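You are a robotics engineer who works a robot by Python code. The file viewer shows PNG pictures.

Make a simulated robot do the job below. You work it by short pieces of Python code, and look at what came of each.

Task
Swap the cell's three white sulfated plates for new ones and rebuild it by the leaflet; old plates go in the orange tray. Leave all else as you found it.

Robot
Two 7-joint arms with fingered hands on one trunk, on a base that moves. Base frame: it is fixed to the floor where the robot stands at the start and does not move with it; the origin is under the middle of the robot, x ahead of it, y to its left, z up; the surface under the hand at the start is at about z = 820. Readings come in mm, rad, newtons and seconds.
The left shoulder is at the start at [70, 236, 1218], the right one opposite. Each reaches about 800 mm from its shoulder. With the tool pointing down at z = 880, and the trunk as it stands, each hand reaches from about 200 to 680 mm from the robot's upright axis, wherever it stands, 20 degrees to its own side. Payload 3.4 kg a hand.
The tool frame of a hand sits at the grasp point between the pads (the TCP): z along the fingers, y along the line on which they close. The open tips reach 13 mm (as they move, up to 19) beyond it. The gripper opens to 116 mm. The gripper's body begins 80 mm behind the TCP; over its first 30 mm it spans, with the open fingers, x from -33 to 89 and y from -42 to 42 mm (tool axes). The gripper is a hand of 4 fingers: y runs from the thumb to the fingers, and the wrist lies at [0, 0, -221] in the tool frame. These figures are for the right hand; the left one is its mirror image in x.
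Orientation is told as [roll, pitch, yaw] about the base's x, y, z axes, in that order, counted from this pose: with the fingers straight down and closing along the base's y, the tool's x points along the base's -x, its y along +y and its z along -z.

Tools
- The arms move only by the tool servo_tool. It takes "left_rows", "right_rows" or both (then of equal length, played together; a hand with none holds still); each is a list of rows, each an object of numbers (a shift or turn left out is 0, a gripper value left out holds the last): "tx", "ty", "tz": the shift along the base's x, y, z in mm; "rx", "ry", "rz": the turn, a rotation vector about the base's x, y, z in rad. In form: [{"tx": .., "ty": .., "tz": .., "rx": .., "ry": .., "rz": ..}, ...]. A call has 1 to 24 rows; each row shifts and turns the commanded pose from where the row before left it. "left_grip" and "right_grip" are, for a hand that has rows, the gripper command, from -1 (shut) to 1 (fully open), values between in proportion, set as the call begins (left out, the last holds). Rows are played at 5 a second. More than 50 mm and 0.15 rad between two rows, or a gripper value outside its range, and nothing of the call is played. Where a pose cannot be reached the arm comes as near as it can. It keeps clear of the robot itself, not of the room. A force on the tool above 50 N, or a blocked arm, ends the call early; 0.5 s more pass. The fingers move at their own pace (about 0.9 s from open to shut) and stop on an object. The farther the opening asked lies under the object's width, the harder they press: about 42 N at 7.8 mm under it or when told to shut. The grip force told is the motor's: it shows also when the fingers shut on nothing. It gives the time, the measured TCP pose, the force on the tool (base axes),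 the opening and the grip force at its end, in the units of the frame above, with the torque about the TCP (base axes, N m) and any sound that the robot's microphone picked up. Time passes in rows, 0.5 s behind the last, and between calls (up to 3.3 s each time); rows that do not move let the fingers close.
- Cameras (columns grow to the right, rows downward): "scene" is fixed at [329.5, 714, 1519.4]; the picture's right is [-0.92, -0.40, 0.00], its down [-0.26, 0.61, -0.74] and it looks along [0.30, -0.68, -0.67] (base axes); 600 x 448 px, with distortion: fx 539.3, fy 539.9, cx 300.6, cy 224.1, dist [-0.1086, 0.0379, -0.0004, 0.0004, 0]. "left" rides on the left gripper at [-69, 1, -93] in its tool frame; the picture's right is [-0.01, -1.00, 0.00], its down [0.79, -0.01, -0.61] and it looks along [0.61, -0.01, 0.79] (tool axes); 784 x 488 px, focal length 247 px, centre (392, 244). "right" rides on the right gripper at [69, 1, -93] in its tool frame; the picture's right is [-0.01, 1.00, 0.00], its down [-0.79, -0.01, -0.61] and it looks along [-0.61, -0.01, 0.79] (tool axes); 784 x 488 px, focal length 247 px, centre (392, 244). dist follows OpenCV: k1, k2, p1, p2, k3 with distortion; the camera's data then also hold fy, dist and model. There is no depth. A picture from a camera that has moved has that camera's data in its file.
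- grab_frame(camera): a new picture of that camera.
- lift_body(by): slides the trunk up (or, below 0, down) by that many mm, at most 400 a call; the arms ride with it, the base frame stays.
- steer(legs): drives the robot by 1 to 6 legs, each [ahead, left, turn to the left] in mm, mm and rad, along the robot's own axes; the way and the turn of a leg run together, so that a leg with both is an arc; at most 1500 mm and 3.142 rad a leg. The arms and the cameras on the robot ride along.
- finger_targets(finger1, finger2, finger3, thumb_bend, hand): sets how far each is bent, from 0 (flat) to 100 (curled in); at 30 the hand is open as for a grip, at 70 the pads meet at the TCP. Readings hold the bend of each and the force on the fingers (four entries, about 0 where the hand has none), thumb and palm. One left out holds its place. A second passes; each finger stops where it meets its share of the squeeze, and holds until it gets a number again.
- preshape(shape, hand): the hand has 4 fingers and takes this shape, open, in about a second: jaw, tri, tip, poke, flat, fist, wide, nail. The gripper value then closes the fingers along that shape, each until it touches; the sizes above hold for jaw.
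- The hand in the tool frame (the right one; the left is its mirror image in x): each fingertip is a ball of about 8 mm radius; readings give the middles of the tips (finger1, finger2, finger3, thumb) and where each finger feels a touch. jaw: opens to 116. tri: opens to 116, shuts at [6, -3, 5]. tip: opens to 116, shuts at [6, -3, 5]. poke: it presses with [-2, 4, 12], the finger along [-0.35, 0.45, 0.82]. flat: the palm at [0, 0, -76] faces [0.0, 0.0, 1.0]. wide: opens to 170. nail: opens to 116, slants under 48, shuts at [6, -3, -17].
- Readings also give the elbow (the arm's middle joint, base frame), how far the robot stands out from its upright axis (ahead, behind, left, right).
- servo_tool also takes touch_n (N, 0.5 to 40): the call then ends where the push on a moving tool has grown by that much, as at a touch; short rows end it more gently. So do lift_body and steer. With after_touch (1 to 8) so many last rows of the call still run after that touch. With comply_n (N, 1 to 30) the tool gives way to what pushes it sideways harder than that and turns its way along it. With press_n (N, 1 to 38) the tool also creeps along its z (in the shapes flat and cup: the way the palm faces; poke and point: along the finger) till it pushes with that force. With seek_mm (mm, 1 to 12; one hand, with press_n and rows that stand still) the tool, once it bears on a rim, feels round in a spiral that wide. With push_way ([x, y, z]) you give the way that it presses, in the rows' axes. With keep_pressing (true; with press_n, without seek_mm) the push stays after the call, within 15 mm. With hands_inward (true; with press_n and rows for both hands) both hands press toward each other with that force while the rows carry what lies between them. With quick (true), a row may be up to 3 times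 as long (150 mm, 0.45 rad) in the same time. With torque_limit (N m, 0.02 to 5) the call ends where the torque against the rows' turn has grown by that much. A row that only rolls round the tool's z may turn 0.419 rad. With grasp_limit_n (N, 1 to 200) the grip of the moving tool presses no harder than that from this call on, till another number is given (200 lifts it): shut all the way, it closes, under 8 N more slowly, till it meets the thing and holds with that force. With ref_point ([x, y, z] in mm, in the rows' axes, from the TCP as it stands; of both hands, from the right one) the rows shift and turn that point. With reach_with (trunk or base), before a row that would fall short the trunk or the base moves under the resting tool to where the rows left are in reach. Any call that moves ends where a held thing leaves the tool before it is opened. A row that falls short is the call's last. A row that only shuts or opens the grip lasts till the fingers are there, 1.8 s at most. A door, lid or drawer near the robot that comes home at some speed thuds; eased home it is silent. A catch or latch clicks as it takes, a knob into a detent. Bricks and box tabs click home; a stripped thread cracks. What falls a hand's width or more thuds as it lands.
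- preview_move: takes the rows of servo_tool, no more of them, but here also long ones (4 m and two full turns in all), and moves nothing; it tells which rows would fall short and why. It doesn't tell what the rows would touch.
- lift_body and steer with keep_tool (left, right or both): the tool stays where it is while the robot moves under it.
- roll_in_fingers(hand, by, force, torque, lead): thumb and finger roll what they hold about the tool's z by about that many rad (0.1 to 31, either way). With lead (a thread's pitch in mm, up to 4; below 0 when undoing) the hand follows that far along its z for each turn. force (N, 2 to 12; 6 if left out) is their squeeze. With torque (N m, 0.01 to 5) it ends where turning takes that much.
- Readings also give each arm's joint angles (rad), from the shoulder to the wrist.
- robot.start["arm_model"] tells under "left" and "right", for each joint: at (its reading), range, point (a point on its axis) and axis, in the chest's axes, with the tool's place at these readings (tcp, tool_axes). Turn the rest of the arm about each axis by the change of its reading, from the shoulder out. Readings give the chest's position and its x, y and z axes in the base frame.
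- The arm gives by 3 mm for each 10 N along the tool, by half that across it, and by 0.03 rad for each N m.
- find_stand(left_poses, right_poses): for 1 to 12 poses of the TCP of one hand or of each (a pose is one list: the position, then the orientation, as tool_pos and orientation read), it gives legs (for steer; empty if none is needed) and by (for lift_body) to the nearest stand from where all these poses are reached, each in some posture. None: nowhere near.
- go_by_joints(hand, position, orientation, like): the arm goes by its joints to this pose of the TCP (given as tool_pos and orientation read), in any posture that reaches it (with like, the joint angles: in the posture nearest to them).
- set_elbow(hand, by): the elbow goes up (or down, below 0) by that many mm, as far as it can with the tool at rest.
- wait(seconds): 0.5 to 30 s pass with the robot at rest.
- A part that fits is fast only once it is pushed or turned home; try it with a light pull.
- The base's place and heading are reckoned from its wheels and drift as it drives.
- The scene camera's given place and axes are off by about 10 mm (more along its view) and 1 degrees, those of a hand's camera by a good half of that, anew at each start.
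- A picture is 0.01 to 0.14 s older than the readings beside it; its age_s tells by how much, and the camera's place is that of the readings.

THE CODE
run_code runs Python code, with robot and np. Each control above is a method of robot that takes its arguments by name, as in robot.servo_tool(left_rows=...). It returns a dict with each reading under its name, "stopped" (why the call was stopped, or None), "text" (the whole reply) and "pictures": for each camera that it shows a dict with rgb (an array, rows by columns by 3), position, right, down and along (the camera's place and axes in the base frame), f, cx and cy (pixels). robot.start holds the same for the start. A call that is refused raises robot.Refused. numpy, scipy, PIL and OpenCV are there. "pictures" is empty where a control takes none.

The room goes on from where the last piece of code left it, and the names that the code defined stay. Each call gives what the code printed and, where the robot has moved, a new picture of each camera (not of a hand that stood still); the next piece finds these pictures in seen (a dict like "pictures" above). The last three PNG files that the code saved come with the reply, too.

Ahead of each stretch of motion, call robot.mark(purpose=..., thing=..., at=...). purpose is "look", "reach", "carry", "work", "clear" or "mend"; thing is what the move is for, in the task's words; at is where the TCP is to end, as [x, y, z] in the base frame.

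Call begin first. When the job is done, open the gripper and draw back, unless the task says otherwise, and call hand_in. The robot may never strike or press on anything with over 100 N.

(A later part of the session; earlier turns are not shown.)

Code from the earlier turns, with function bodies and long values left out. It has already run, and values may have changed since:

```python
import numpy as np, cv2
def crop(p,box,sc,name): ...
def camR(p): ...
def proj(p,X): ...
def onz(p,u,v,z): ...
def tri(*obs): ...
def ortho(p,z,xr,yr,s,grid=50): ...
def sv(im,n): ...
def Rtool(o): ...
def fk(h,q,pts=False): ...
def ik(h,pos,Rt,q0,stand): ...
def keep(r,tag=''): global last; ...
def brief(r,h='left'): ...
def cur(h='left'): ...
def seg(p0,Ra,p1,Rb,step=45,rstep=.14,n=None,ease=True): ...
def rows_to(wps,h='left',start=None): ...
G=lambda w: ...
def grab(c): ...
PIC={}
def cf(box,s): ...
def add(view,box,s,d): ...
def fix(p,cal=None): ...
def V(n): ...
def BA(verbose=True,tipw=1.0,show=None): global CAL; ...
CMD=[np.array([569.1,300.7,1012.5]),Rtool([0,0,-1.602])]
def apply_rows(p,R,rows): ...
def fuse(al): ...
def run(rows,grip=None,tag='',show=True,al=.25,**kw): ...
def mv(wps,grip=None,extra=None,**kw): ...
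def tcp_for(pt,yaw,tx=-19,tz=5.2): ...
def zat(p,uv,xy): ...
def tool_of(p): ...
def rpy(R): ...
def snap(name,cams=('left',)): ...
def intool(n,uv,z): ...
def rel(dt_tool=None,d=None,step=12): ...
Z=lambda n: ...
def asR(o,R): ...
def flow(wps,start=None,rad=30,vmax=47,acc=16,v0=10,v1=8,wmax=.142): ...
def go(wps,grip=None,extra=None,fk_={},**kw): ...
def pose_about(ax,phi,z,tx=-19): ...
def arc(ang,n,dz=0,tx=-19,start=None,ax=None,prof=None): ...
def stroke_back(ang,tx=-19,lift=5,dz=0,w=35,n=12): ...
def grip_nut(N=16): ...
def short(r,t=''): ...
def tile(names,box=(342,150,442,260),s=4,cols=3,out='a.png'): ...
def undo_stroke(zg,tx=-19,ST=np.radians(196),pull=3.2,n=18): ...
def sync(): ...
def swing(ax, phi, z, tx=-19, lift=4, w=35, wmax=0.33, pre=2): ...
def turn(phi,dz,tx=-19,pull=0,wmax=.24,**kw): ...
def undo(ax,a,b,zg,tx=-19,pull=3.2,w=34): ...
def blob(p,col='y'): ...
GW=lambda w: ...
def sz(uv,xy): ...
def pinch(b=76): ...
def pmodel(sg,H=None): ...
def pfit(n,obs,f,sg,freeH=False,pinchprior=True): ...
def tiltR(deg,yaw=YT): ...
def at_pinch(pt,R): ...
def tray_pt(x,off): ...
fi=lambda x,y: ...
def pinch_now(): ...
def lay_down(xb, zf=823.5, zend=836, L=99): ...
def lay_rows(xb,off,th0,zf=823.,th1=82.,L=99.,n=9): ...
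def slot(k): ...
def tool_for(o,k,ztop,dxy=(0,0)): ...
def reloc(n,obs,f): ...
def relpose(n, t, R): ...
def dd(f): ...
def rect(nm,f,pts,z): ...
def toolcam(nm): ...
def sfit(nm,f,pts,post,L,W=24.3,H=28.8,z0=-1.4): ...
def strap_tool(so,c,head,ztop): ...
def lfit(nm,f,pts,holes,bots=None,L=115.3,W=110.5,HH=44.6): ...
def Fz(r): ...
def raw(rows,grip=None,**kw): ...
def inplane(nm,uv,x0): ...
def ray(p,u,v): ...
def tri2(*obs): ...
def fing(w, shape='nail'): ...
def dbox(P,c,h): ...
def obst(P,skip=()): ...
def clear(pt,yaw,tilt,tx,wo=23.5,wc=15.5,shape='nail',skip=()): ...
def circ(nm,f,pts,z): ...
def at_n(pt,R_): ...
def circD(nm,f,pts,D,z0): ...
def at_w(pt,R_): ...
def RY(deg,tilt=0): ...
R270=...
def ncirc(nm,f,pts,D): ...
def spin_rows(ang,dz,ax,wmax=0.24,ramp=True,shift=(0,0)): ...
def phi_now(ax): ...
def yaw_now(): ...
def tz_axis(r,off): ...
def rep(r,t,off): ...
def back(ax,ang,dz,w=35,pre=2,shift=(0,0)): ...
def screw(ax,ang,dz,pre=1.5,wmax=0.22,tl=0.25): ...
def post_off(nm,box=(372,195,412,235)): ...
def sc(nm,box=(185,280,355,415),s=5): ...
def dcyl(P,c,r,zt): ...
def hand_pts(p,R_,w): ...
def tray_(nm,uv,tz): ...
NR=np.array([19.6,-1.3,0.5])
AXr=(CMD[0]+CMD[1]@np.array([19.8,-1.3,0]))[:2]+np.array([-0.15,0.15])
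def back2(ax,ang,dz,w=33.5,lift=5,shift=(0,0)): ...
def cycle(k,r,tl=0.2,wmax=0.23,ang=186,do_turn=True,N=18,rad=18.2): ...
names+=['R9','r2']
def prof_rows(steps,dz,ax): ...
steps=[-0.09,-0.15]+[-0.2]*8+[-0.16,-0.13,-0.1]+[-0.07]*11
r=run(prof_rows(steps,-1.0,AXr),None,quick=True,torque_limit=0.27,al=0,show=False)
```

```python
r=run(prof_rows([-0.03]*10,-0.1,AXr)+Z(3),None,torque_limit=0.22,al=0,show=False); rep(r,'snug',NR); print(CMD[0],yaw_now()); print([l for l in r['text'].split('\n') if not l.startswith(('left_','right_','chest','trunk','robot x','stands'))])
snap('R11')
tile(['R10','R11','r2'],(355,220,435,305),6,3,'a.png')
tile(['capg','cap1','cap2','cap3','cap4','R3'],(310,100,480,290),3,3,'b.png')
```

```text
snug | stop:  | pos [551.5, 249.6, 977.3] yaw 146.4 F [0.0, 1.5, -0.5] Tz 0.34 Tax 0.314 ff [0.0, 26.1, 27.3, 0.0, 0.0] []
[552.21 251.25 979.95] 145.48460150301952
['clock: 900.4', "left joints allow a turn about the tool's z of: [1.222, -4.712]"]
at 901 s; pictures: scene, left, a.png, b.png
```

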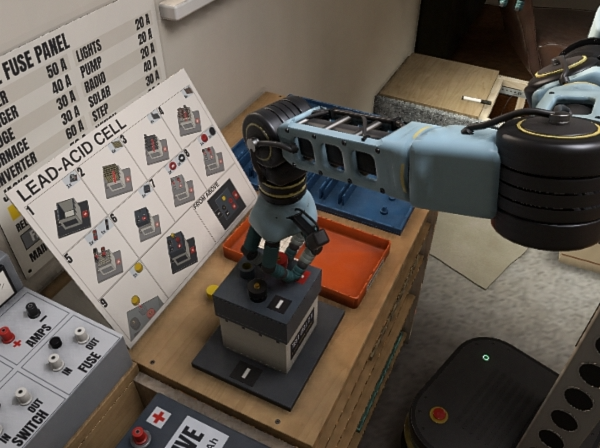

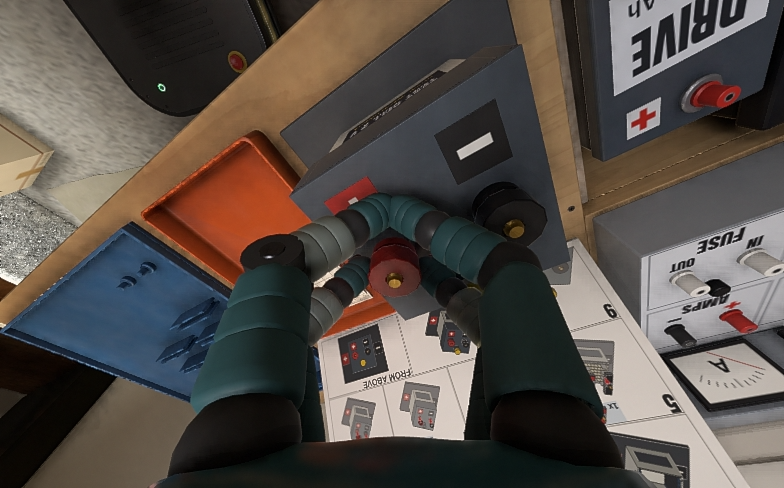

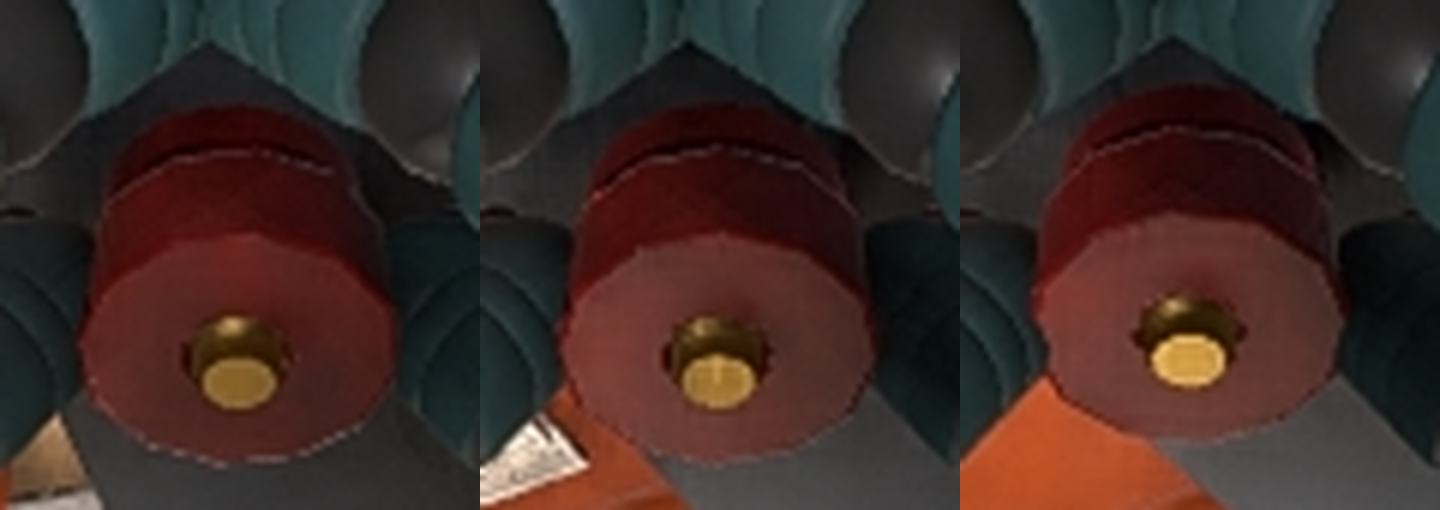

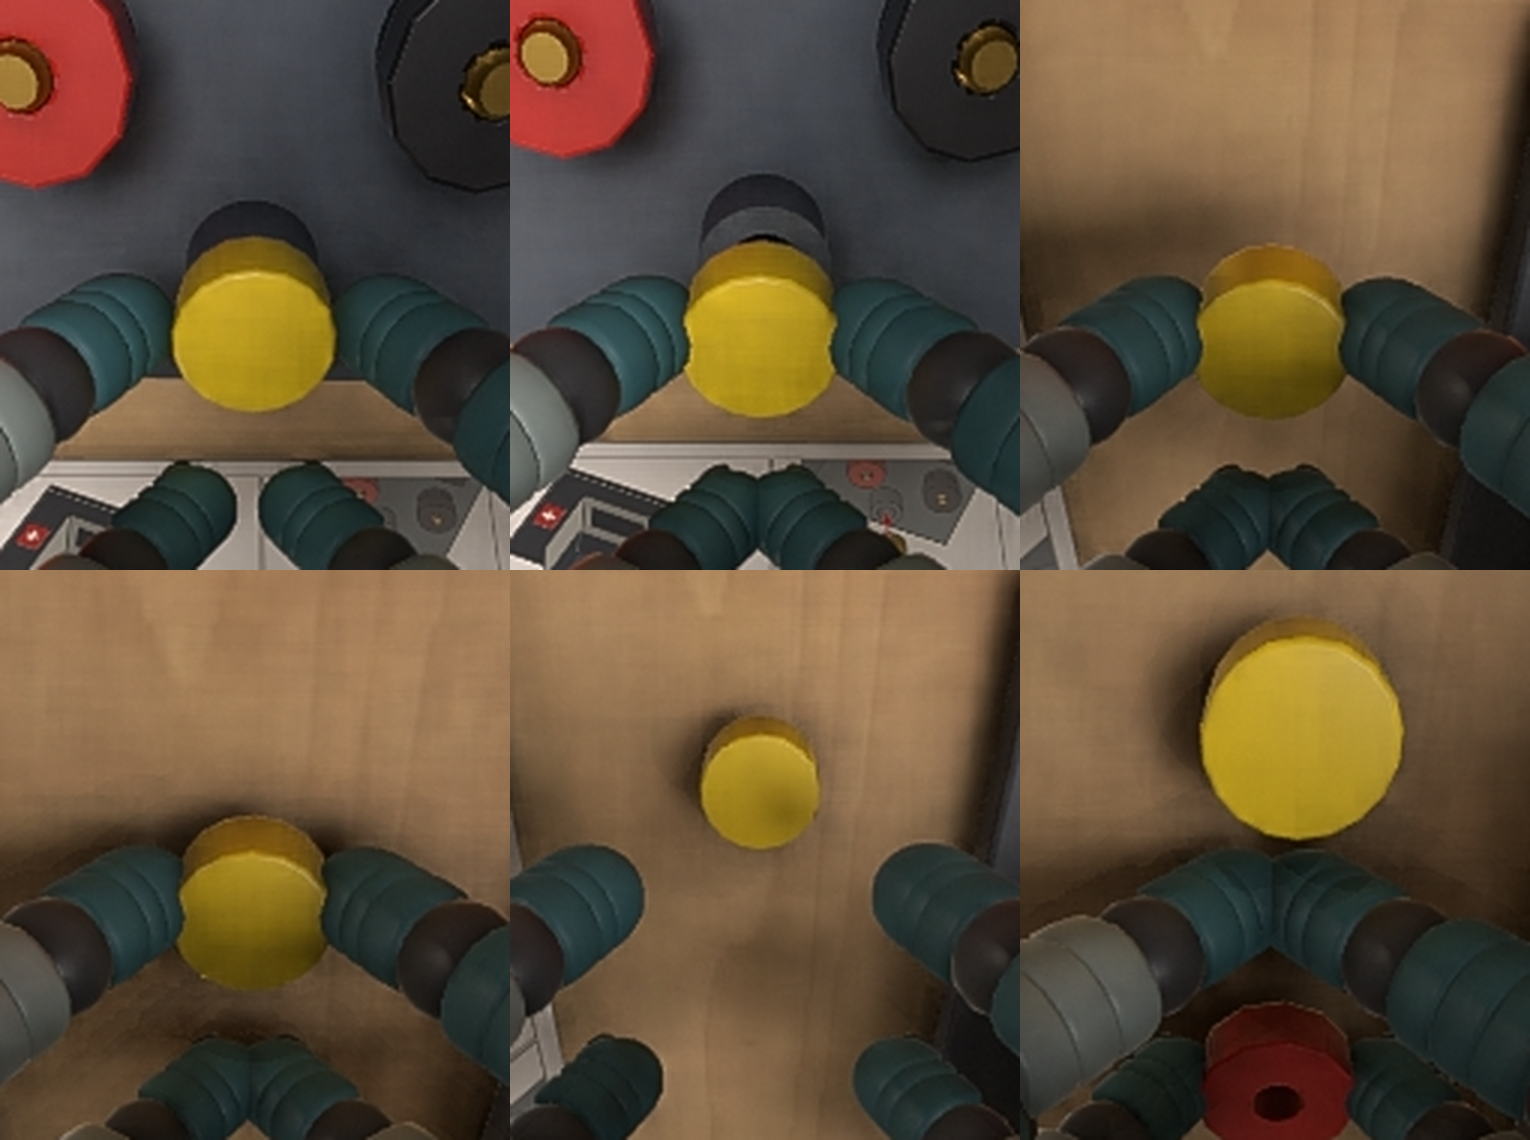

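```python
r=run(prof_rows([-0.027]*6,-0.05,AXr)+Z(3),None,torque_limit=0.13,al=0,show=False); rep(r,'snug',NR); print(CMD[0],yaw_now()); print([l for l in r['text'].split('\n') if not l.startswith(('left_','right_','chest','trunk','robot x','stands'))])
snap('R12')
tile(['R11','R12','r2'],(355,220,435,305),6,3,'a.png')
crop(PIC['R3'],(360,105,450,200),10,'b.png')
```

```text
snug | stop: stopped in row 5 (left hand): the torque grew by the amount  | pos [553.7, 251.7, 977.9] yaw 141.1 F [-1.1, 0.4, -1.6] Tz 0.35 Tax 0.356 ff [0.0, 29.4, 29.3, 0.0, 0.0] []
[553.7 251.7 977.9] 141.11950494072155
['clock: 904.9', "left joints allow a turn about the tool's z of: [1.047, -4.887]", 'stopped in row 5 (left hand): the torque grew by the amount asked; the commanded pose is now the measured one']
at 906 s; pictures: scene, left, a.png, b.png
```

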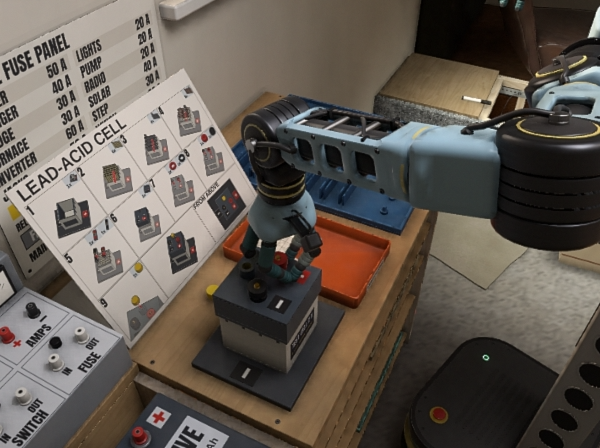

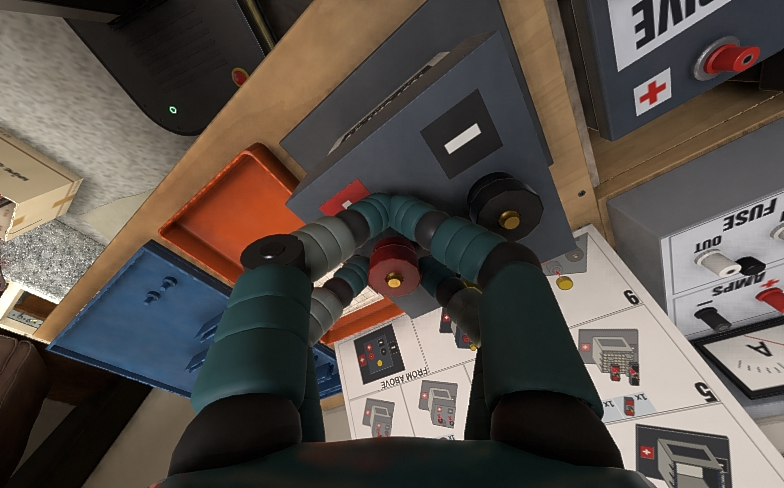

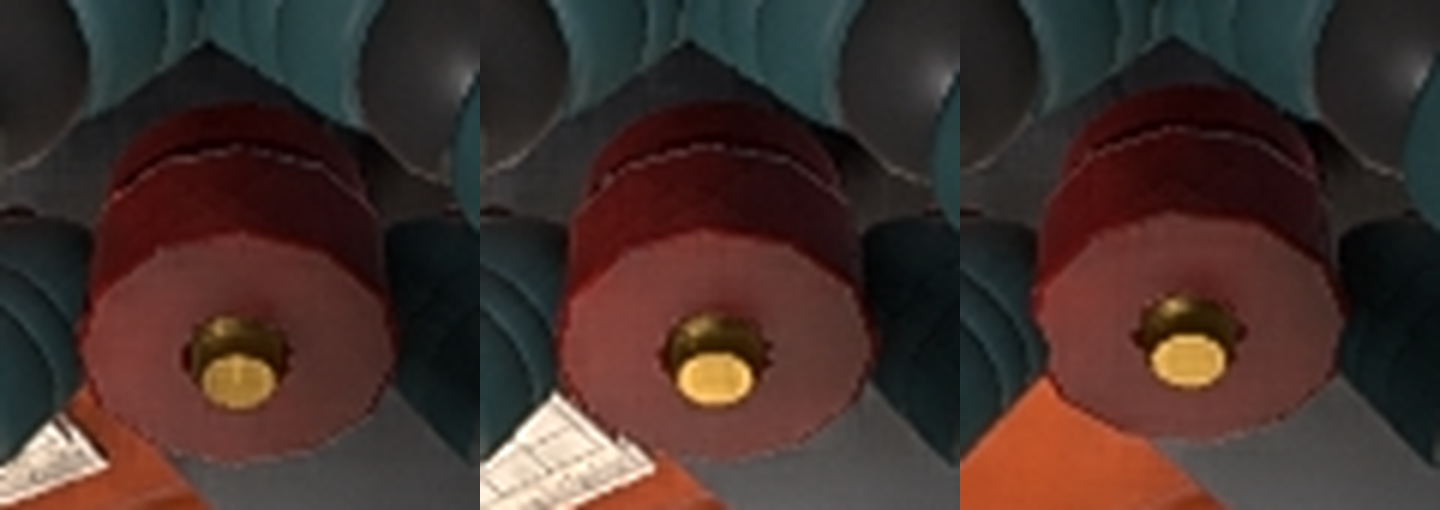

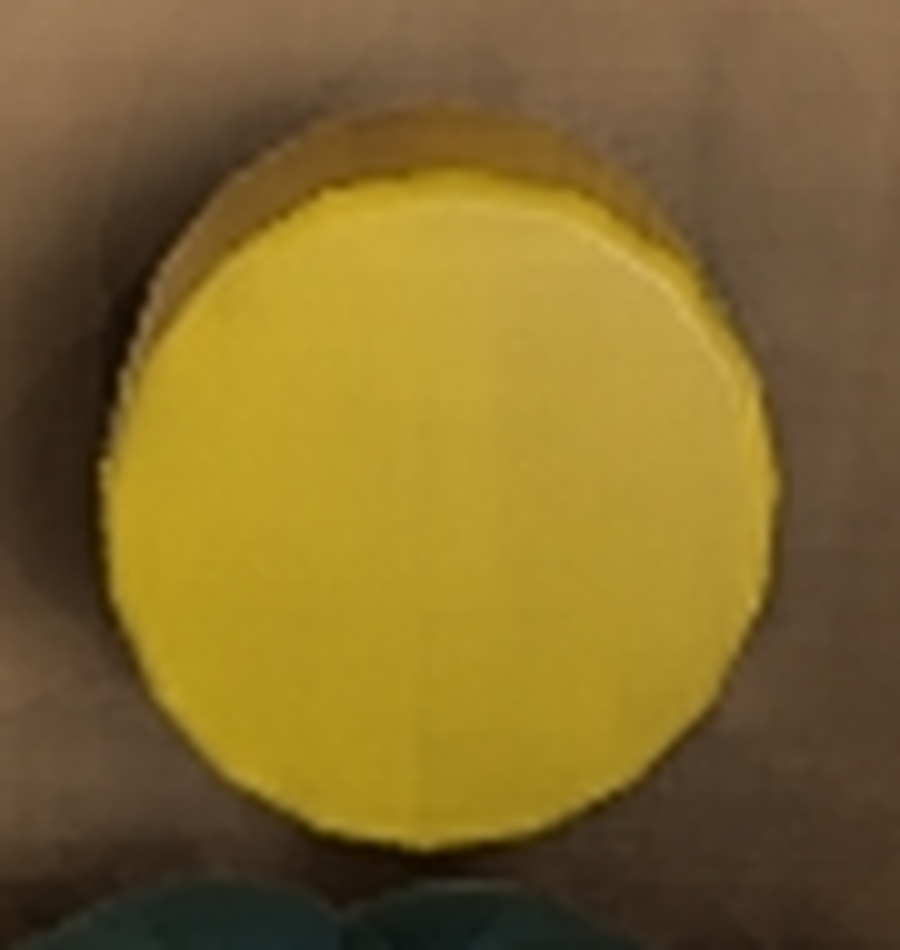

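```python
CAP=np.array([698.3,230.0])
tgt=np.r_[CAP,866.]+R270@np.array([19,0,0]); print(tgt)
robot.mark(purpose="clear", thing="red nut", at=[554,252,1010])
r=run(Z(3),G(32),show=False); rep(r,'open',NR)
robot.mark(purpose="reach", thing="yellow cap", at=[float(tgt[0]),float(tgt[1]),838.5])
p0=CMD[0].copy()
wps=[(p0+np.array([0,0,36.]),CMD[1]),(np.array([620,250,1020.]),RY(205)),(np.array([688,249,1000.]),RY(260)),(np.array([tgt[0]-1,tgt[1],935.]),R270),(tgt,R270)]
rows=flow(wps,rad=16,vmax=30,acc=8,v0=10,v1=5); print(len(rows))
P_=p0.copy(); y_=yaw_now()
for r_ in rows:
    P_=P_+[r_['tx'],r_['ty'],r_['tz']]; y_+=np.degrees(r_['rz']); print(P_.round(0),round(y_))
r=go(wps,None,fk_=dict(rad=16,vmax=30,acc=8,v0=10,v1=5))
snap('C1')
crop(PIC['C1'],(320,120,470,260),7,'a.png')
```

```text
[698.96 248.99 866.  ]
open | stop:  | pos [551.6, 251.7, 978.2] yaw 140.7 F [-0.5, -1.5, 0.6] Tz -0.01 Tax 0.02 ff [0.0, 0.1, 0.0, 0.1, 1.5] []
23
[553. 252. 991.] 141
[ 557.  252. 1011.] 141
[ 563.  251. 1014.] 149
[ 570.  251. 1015.] 157
[ 578.  251. 1016.] 165
[ 587.  251. 1017.] 173
[ 595.  251. 1018.] 181
[ 603.  250. 1018.] 189
[ 611.  250. 1019.] 197
[ 619.  250. 1019.] 204
[ 629.  250. 1017.] 212
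[ 639.  250. 1014.] 220
[ 649.  250. 1012.] 228
[ 658.  249. 1009.] 236
[ 668.  249. 1006.] 244
[ 677.  249. 1003.] 252
[684. 249. 998.] 260
[692. 249. 971.] 264
[697. 249. 943.] 267
[698. 249. 914.] 268
[699. 249. 890.] 268
[699. 249. 874.] 268
[699. 249. 866.] 268
stop: None | pos [698.2, 248.9, 864.5] ori [-0.004, 0.007, -1.615] F [-0.5, -0.4, 0.1] T [0.0, 0.02, -0.01] w 31.8 gf 0.0
   > left joints allow a turn about the tool's z of: [3.142, -2.793]
      meas-cmd [-0.8 -0.1 -1.5] [ 0.01  0.   -0.01] | tips [[-19.3, 23.7, 5.1], [19.1, 23.6, 5.2], [19.4, -24.6, 5.9], [-17.8, -24.5, 4.9]] ff [0.1, 0.0, 0.0, 0.0, 0.1, 0.0]
at 913 s; pictures: scene, left, a.png
```

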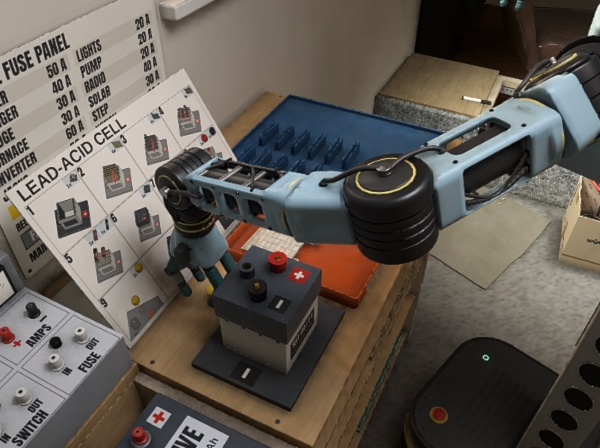

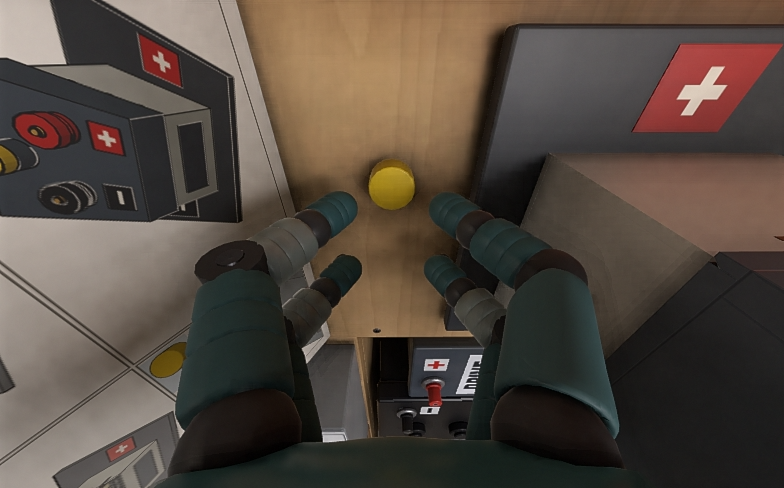

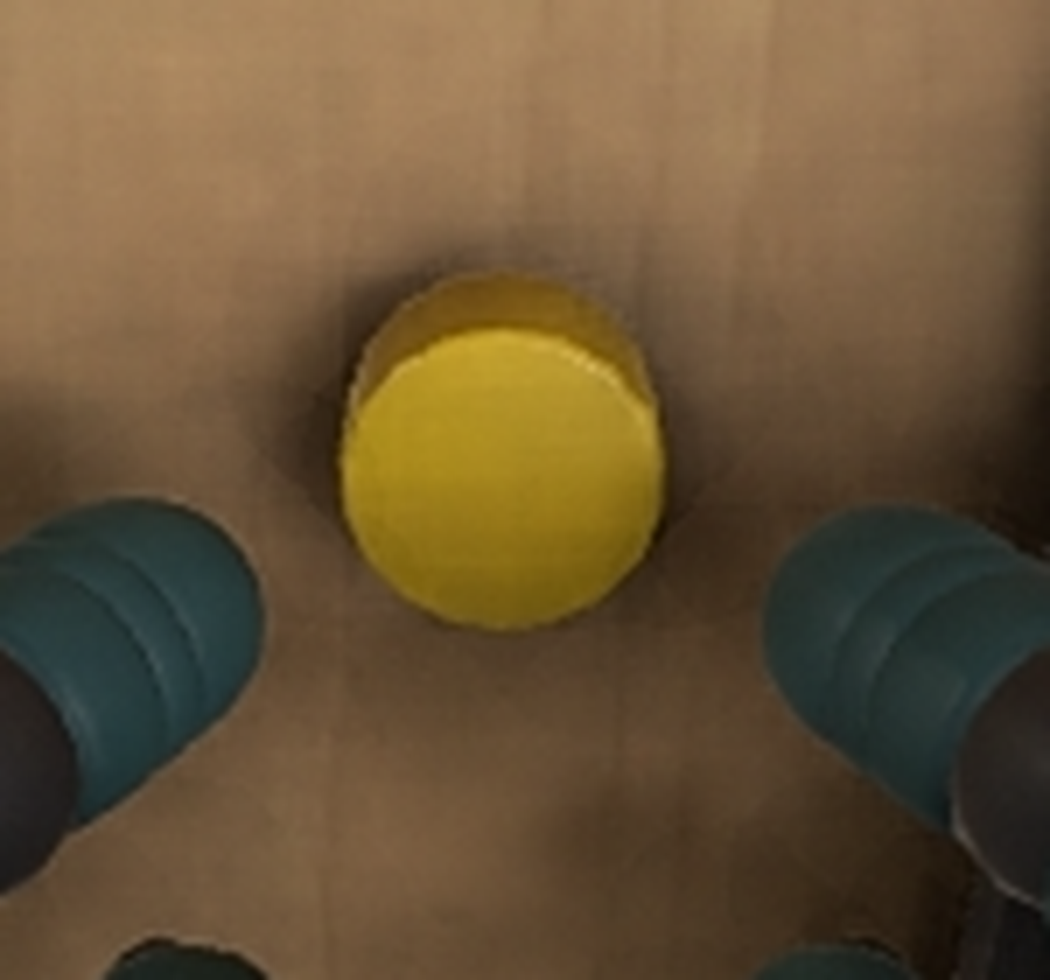

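```python
f_=cf((320,120),7)
pc=[(340,478),(667,478),(503,327),(503,631),(385,372),(620,372),(388,588),(618,588)]
c_=circ('C1',f_,pc,838); t_=ncirc('C1',f_,pc,24.0)
f2=cf((310,100),3)
print('held before',ncirc('cap3',f2,[(252,876-570),(252,990-570),(203,893-570),(301,893-570),(200,970-570),(304,970-570)],24.0))
print(CMD[0])
```

```text
circle [696.34 231.56 838.  ] D 24.03 tool [-18.25   0.82  25.77] res 0.08
 tool [-61.33  -0.13 -91.69] res 0.0
 tool [-2.48 -0.34 19.77] res 0.09
held before [-2.48 -0.34 19.77]
[698.77 248.97 865.62]
at 913 s; pictures: none, as the robot has not moved
```

```python
d_=R270@np.array([0.6,0.8,0])
r=run([dict(tx=d_[0],ty=d_[1],tz=-5)]+[dict(tz=-5)]*3+[dict(tz=-3.3),dict(tz=-1.8)],None,touch_n=2.0)
snap('C2')
tile(['C2','cap3'],(345,165,445,250),7,2,'a.png')
```

```text
stop: None | pos [698.3, 249.1, 839.9] ori [-0.004, 0.007, -1.615] F [-0.3, 0.9, -0.7] T [0.01, -0.03, -0.03] w 31.8 gf 0.0
   > left joints allow a turn about the tool's z of: [3.142, -2.793]
      meas-cmd [-1.3 -0.4 -0.6] [ 0.01  0.   -0.01] | tips [[-19.3, 23.7, 5.1], [19.1, 23.6, 5.2], [19.4, -24.6, 5.9], [-17.8, -24.5, 4.9]] ff [0.1, 0.1, 0.0, 0.0, 0.0, 0.1]
at 915 s; pictures: scene, left, a.png
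```

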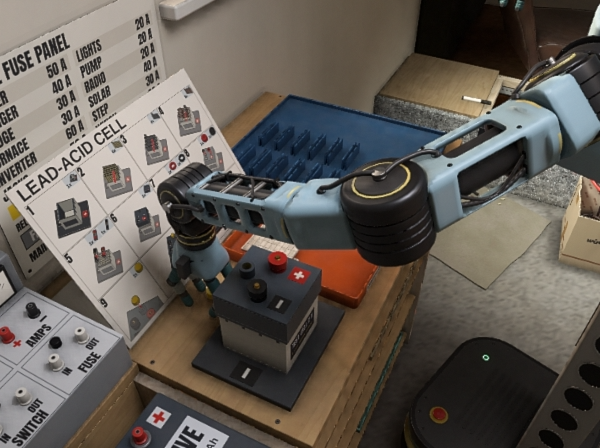

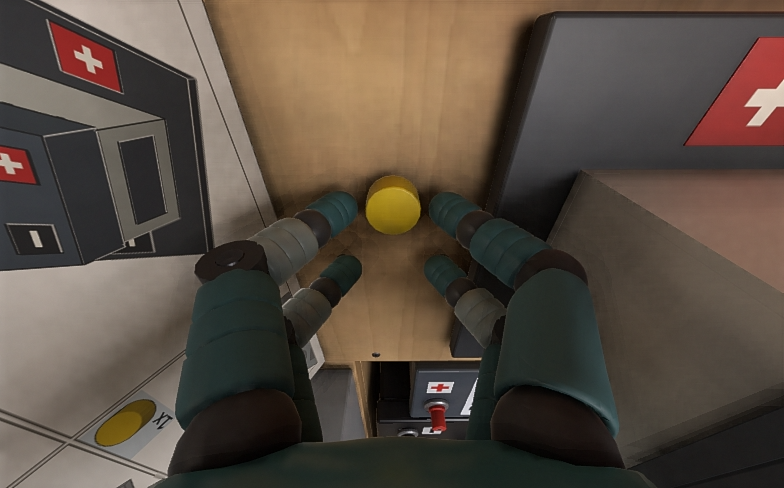

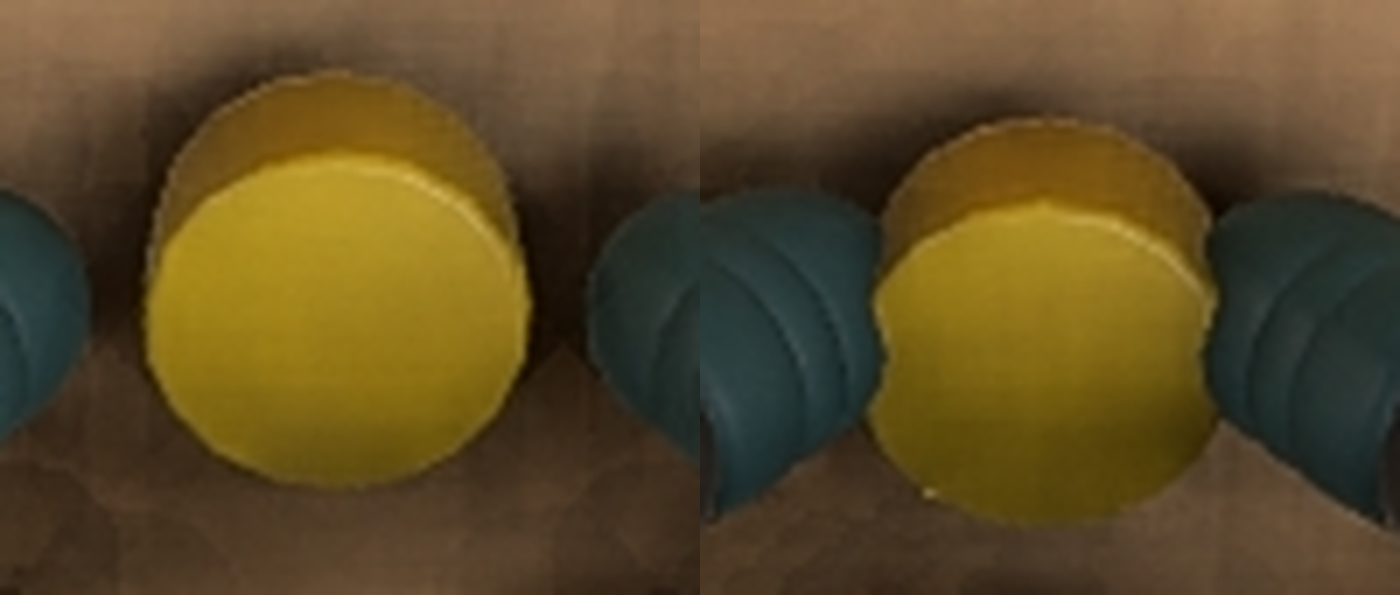

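```python
f_=cf((345,165),7)
pc=[(143,322),(532,322),(338,153),(338,490),(200,203),(476,203),(200,440),(476,440)]
c_=circD('C2',f_,pc,24.0,838)
p_=V('C2'); t_=p_['tR'].T@(c_-p_['tp'])
assert abs(t_[0]+19)<1.5 and -2<t_[2]<3, t_
r=run([dict(tz=-min(max(t_[2]-0.3,0),1.5))]+Z(7),-1,grasp_limit_n=24)
snap('C3')
tile(['C2','C3'],(345,165,445,250),7,2,'a.png')
```

```text
circle [697.35 230.81 838.11] D 24.0 tool [-18.9    0.21   1.53] res 0.05
stop: None | pos [698.8, 249.5, 839.8] ori [-0.004, 0.007, -1.615] F [-0.7, 0.0, -0.7] T [-0.01, 0.04, -0.03] w 13.6 gf 16.5
   > left joints allow a turn about the tool's z of: [3.142, -2.793]
      meas-cmd [-0.5  0.1  0.7] [ 0.    0.   -0.01] | tips [[-18.7, 15.9, 4.2], [19.4, 5.7, 4.3], [19.5, -4.3, 3.7], [-18.3, -17.0, 4.0]] ff [13.6, 0.0, 0.1, 0.0, 13.7, 0.0]
at 917 s; pictures: scene, left, a.png
```

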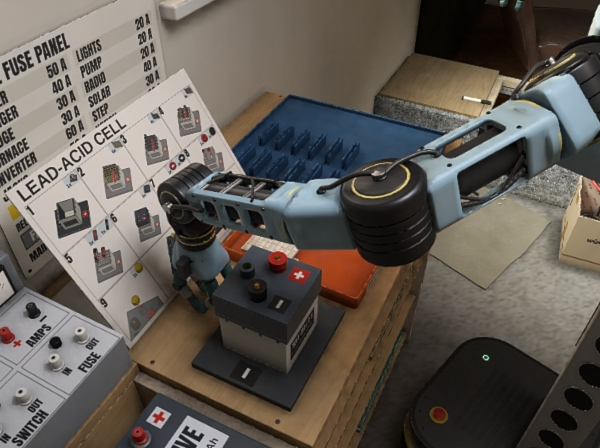

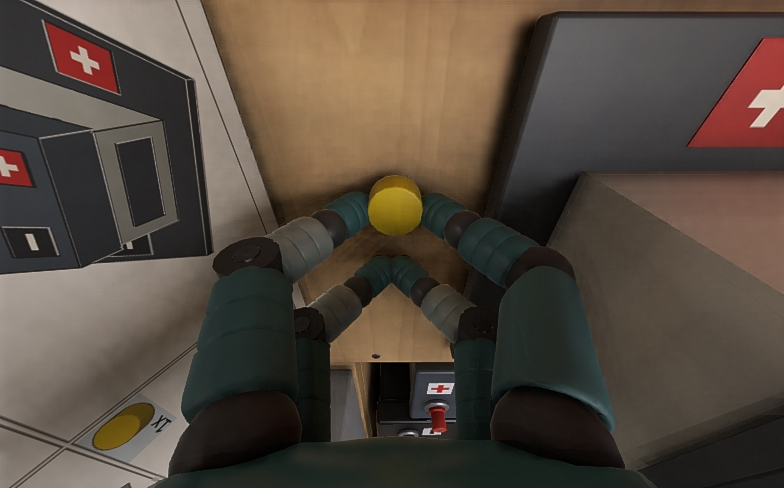

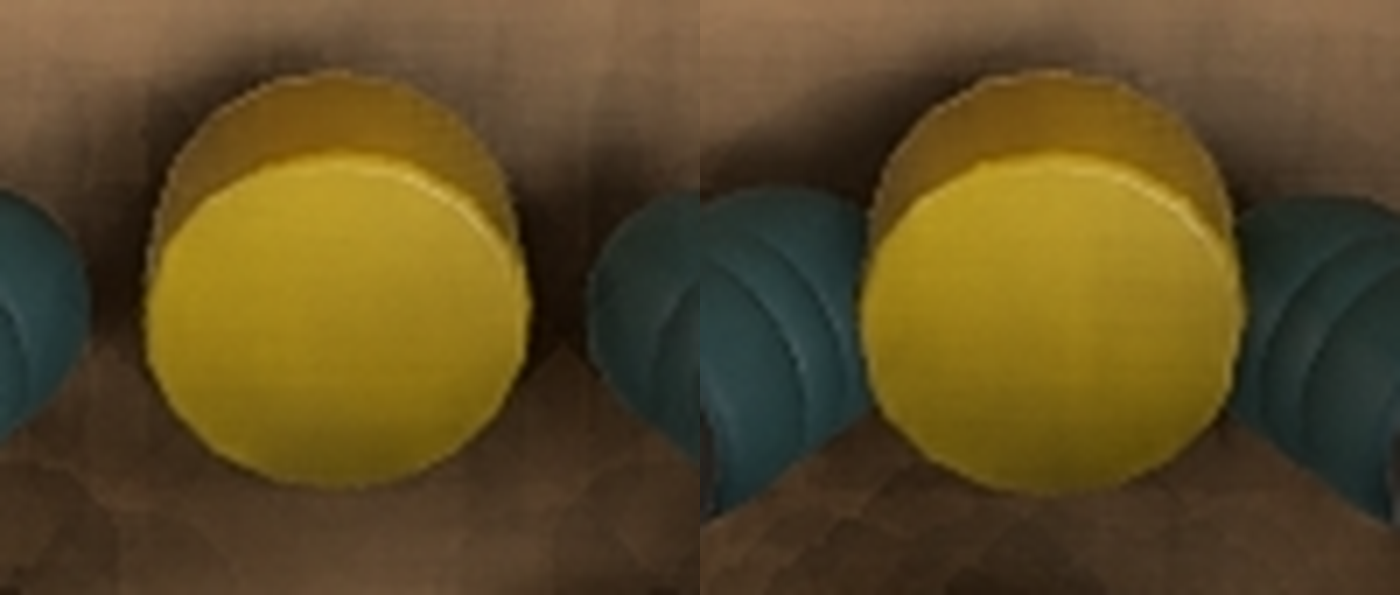

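```python
pc=[(861-700,324),(1247-700,324),(1054-700,153),(1054-700,494),(916-700,203),(1192-700,203),(916-700,444),(1192-700,444)]
c_=circD('C3',f_,pc,24.0,838)
p_=V('C3'); CT=p_['tR'].T@(c_-p_['tp']); print(CT)
R178=RY(178)
tgt=np.array([601.4,270.3,1000.5])-R178@CT; print(tgt)
robot.mark(purpose="carry", thing="yellow cap", at=[float(tgt[0]),float(tgt[1]),988.0])
p0=CMD[0].copy()
wps=[(p0+np.array([0,0,65.]),R270),(np.array([694,252,975.]),RY(258)),(np.array([660,262,1014.]),RY(215)),(np.array([630,268,1012.]),RY(186)),(tgt,R178)]
rows=flow(wps,rad=20,vmax=38,acc=10,v0=7,v1=5)
P_=p0.copy(); y_=268
for r_ in rows:
    P_=P_+[r_['tx'],r_['ty'],r_['tz']]; y_+=np.degrees(r_['rz']); print(P_.round(0),round(y_))
r=go(wps,None,fk_=dict(rad=20,vmax=38,acc=10,v0=7,v1=5))
snap('C4')
tile(['C4','cap1'],(345,140,445,250),7,2,'a.png')
```

```text
circle [697.5  231.02 838.29] D 24.0 tool [-19.08  -0.78   0.96] res 0.14
[-19.08  -0.78   0.96]
[ 620.44  268.85 1001.46]
[699. 249. 851.] 268
[699. 249. 873.] 268
[699. 250. 905.] 268
[696. 251. 943.] 263
[690. 253. 975.] 257
[686. 254. 983.] 249
[680. 256. 991.] 241
[674. 258. 998.] 233
[ 667.  260. 1006.] 224
[ 660.  262. 1010.] 216
[ 652.  263. 1013.] 208
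[ 644.  265. 1013.] 200
[ 636.  267. 1012.] 192
[ 627.  268. 1009.] 184
[ 620.  269. 1001.] 178
stop: None | pos [621.0, 270.9, 1000.2] ori [0.002, 0.001, 3.101] F [-0.7, 0.0, 0.4] T [0.02, -0.02, 0.01] w 13.9 gf 23.9
   > left joints allow a turn about the tool's z of: [1.571, -4.189]
      meas-cmd [ 0.6  2.  -1.3] [-0.   -0.   -0.01] | tips [[-18.7, 15.9, 4.2], [19.4, 5.7, 4.3], [19.5, -4.3, 3.7], [-18.7, -17.0, 3.1]] ff [21.4, 0.0, 0.0, 0.0, 21.4, 0.0]
at 921 s; pictures: scene, left, a.png
```

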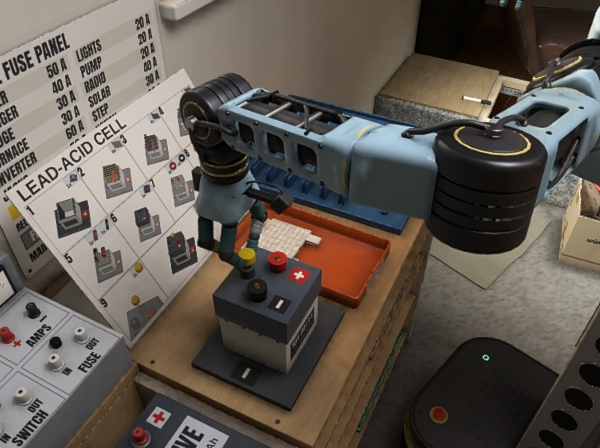

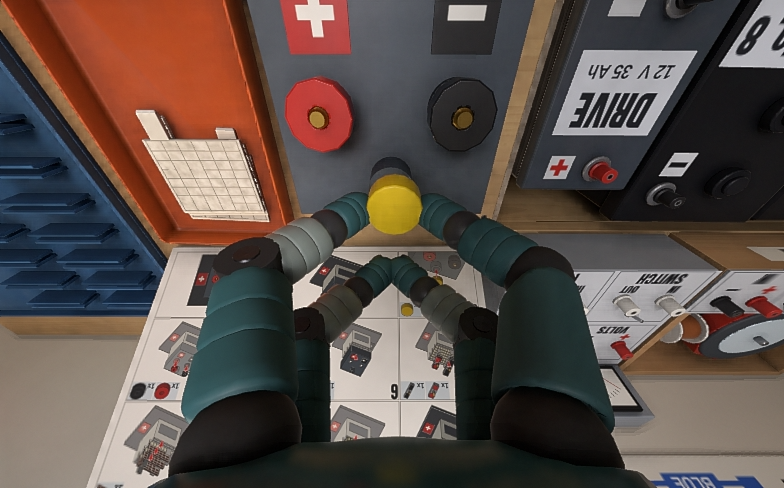

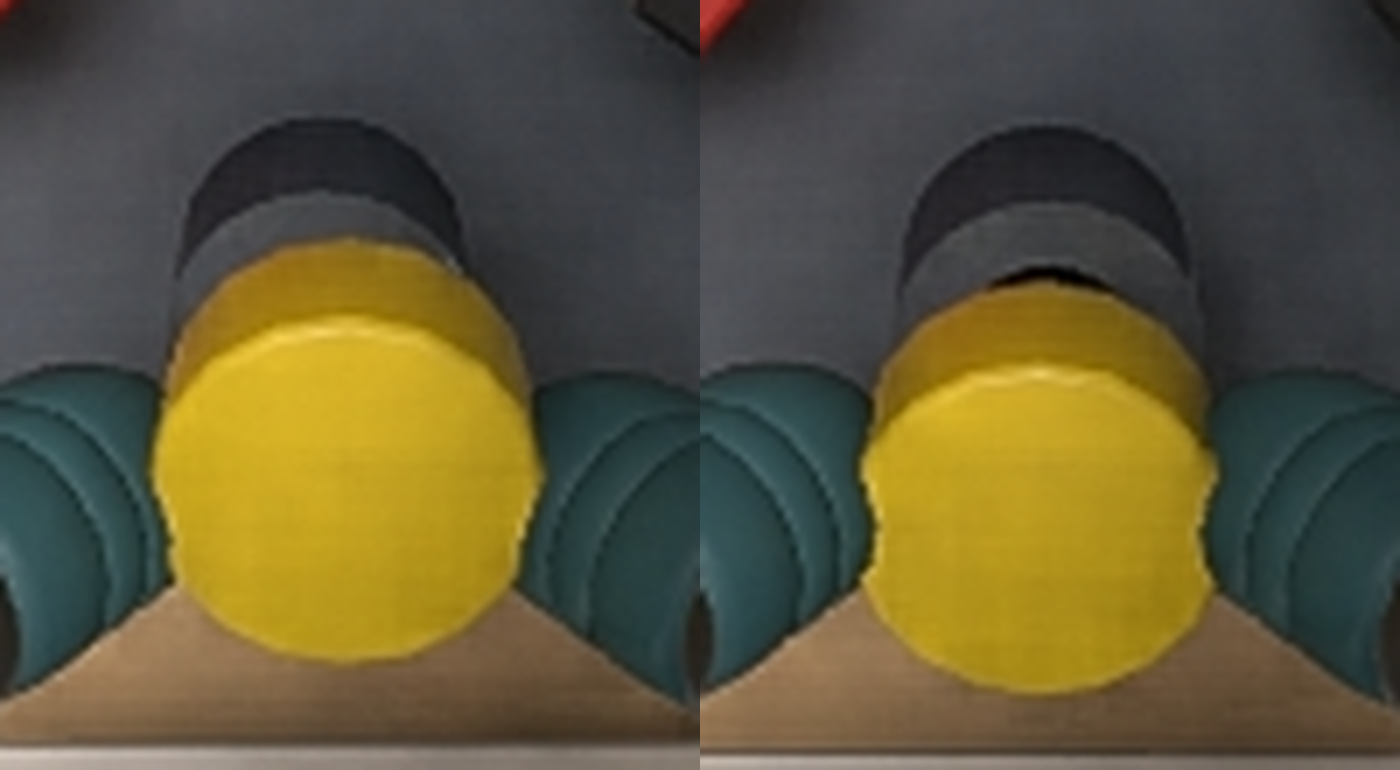

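```python
from scipy.optimize import least_squares
def tcirc(nm,f,pts,D=None,z=None,x0=(-19,0,2)):
    def P(z_): return np.array([tray_(nm,f(*q),z_) for q in pts])
    if z is None:
        s_=least_squares(lambda x: np.linalg.norm(P(x[2])[:,:2]-x[:2],axis=1)-D/2,x0); out=s_.x; print(' tool',out.round(2),'res',np.abs(s_.fun).max().round(2))
    else:
        Q=P(z); s_=least_squares(lambda x: np.linalg.norm(Q[:,:2]-x[:2],axis=1)-x[2]/2,[x0[0],x0[1],24.]); out=np.r_[s_.x[:2],z]; print(' tool',out.round(2),'D',s_.x[2].round(2),'res',np.abs(s_.fun).max().round(2))
    return out
f_=cf((345,140),7)
print('now cap top'); tcirc('C4',f_,[(152,470),(545,480),(348,313),(345,662),(210,365),(488,365),(210,612),(482,615)],24.0)
print('cap bottom edge',tray_('C4',f_(350,238),1+11.5))
zt=1000.8
print('neck top'); tcirc('C4',f_,[(322,191),(230,222),(415,222),(178,280),(463,275)],z=zt-975.5)
print('neck foot'); tcirc('C4',f_,[(322,117),(235,148),(410,148),(188,210),(456,210)],z=zt-960.3)
g=lambda u,v:f_(u-700,v)
print('ref cap top'); tcirc('cap1',g,[(862,465),(1218,465),(1040,362),(1040,694),(905,412),(1175,412),(905,645),(1175,645)],24.0)
print('cap bottom edge',tray_('cap1',g(1045,283),2.5+11.5))
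zt=998.8
print('neck top'); tcirc('cap1',g,[(1047,202),(955,231),(1140,231),(903,290),(1190,283)],z=zt-975.5)
print('neck foot'); tcirc('cap1',g,[(1046,126),(958,156),(1135,156),(910,220),(1182,220)],z=zt-960.3)
```

```text
now cap top
 tool [-20.32  -0.4    0.08] res 0.09
cap bottom edge [-31.86  -0.53  12.5 ]
neck top
 tool [-18.64   1.25  25.3 ] D 22.75 res 0.1
neck foot
 tool [-18.88   1.28  40.5 ] D 22.52 res 0.08
ref cap top
 tool [-16.69   0.08   1.47] res 0.08
cap bottom edge [-28.27  -0.25  14.  ]
neck top
 tool [-18.63  -0.57  23.3 ] D 22.83 res 0.07
neck foot
 tool [-18.88  -0.57  38.5 ] D 22.59 res 0.03
at 921 s; pictures: none, as the robot has not moved
```

```python
crop(PIC['capg'],(345,150,445,250),9,'a.png')
print(PIC['capg']['rd'][0],PIC['capg']['tp'])
```

```text
[620.1 267.8 989.5] [619.81 269.61 988.55]
at 921 s; pictures: a.png
```

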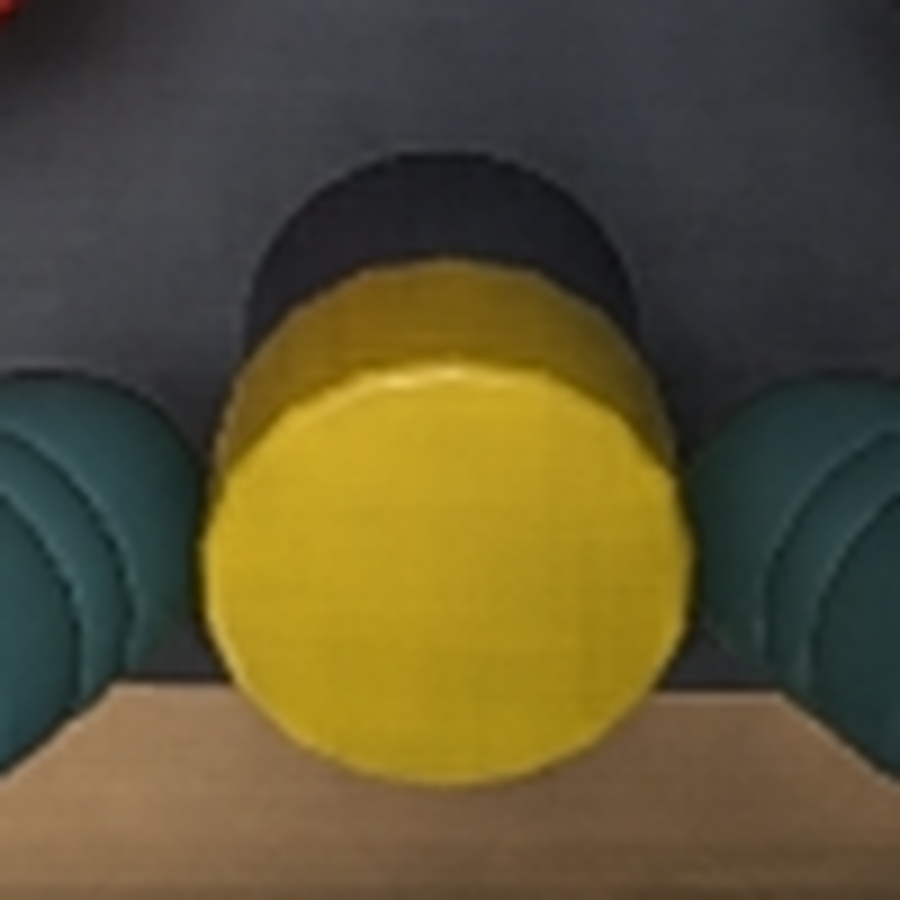

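```python
f9=cf((345,150),9)
a_=tcirc('capg',f9,[(200,565),(695,565),(447,355),(447,788),(272,420),(622,420),(275,725),(620,725)],24.0)
print('bottom edge',tray_('capg',f9(447,258),a_[2]+11.5))
tcirc('capg',f9,[(442,150),(325,192),(560,192),(258,285),(628,285)],z=a_[2]+987-960.3)
tcirc('capg',f9,[(442,150),(325,192),(560,192),(258,285),(628,285)],z=989.2-960.3)
```

```text
tool [-17.68  -0.42   1.45] res 0.1
bottom edge [-29.54  -0.4   12.95]
 tool [-18.22  -0.37  28.15] D 22.06 res 0.13
 tool [-17.88  -0.38  28.9 ] D 22.2 res 0.13
at 921 s; pictures: none, as the robot has not moved
```

```python
d_=R178@np.array([1.4,1.7,0])
r=run([dict(tx=d_[0]*0.6,ty=d_[1]*0.6,tz=-2),dict(tx=d_[0]*0.4,ty=d_[1]*0.4,tz=-2)]+[dict(tz=-1.5)]*3+[dict(tz=-1)]*9,None,touch_n=3.0)
snap('C5')
tile(['C5','capg'],(345,150,445,250),7,2,'a.png')
```

```text
stop: stopped in row 9 (left hand): the force on the tool changed by as much as was asked; the commanded pose now lies on the row's line, as far along as the tool got | pos [622.3, 267.9, 991.1] ori [0.002, 0.002, 3.104] F [0.5, 1.0, -0.2] T [-0.01, 0.0, -0.02] w 13.9 gf 24.3
   > left joints allow a turn about the tool's z of: [1.571, -4.189]
   > stopped in row 9 (left hand): the force on the tool changed by as much as was asked; the commanded pose now lies on the row's line, as far along as the tool got
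      meas-cmd [0.4 0.3 7.5] [-0. -0. -0.] | tips [[-18.7, 15.9, 4.2], [19.4, 5.7, 4.3], [19.5, -4.3, 3.7], [-18.7, -17.0, 3.1]] ff [21.8, 0.0, 0.1, 0.0, 22.3, 0.1]
at 923 s; pictures: scene, left, a.png
```

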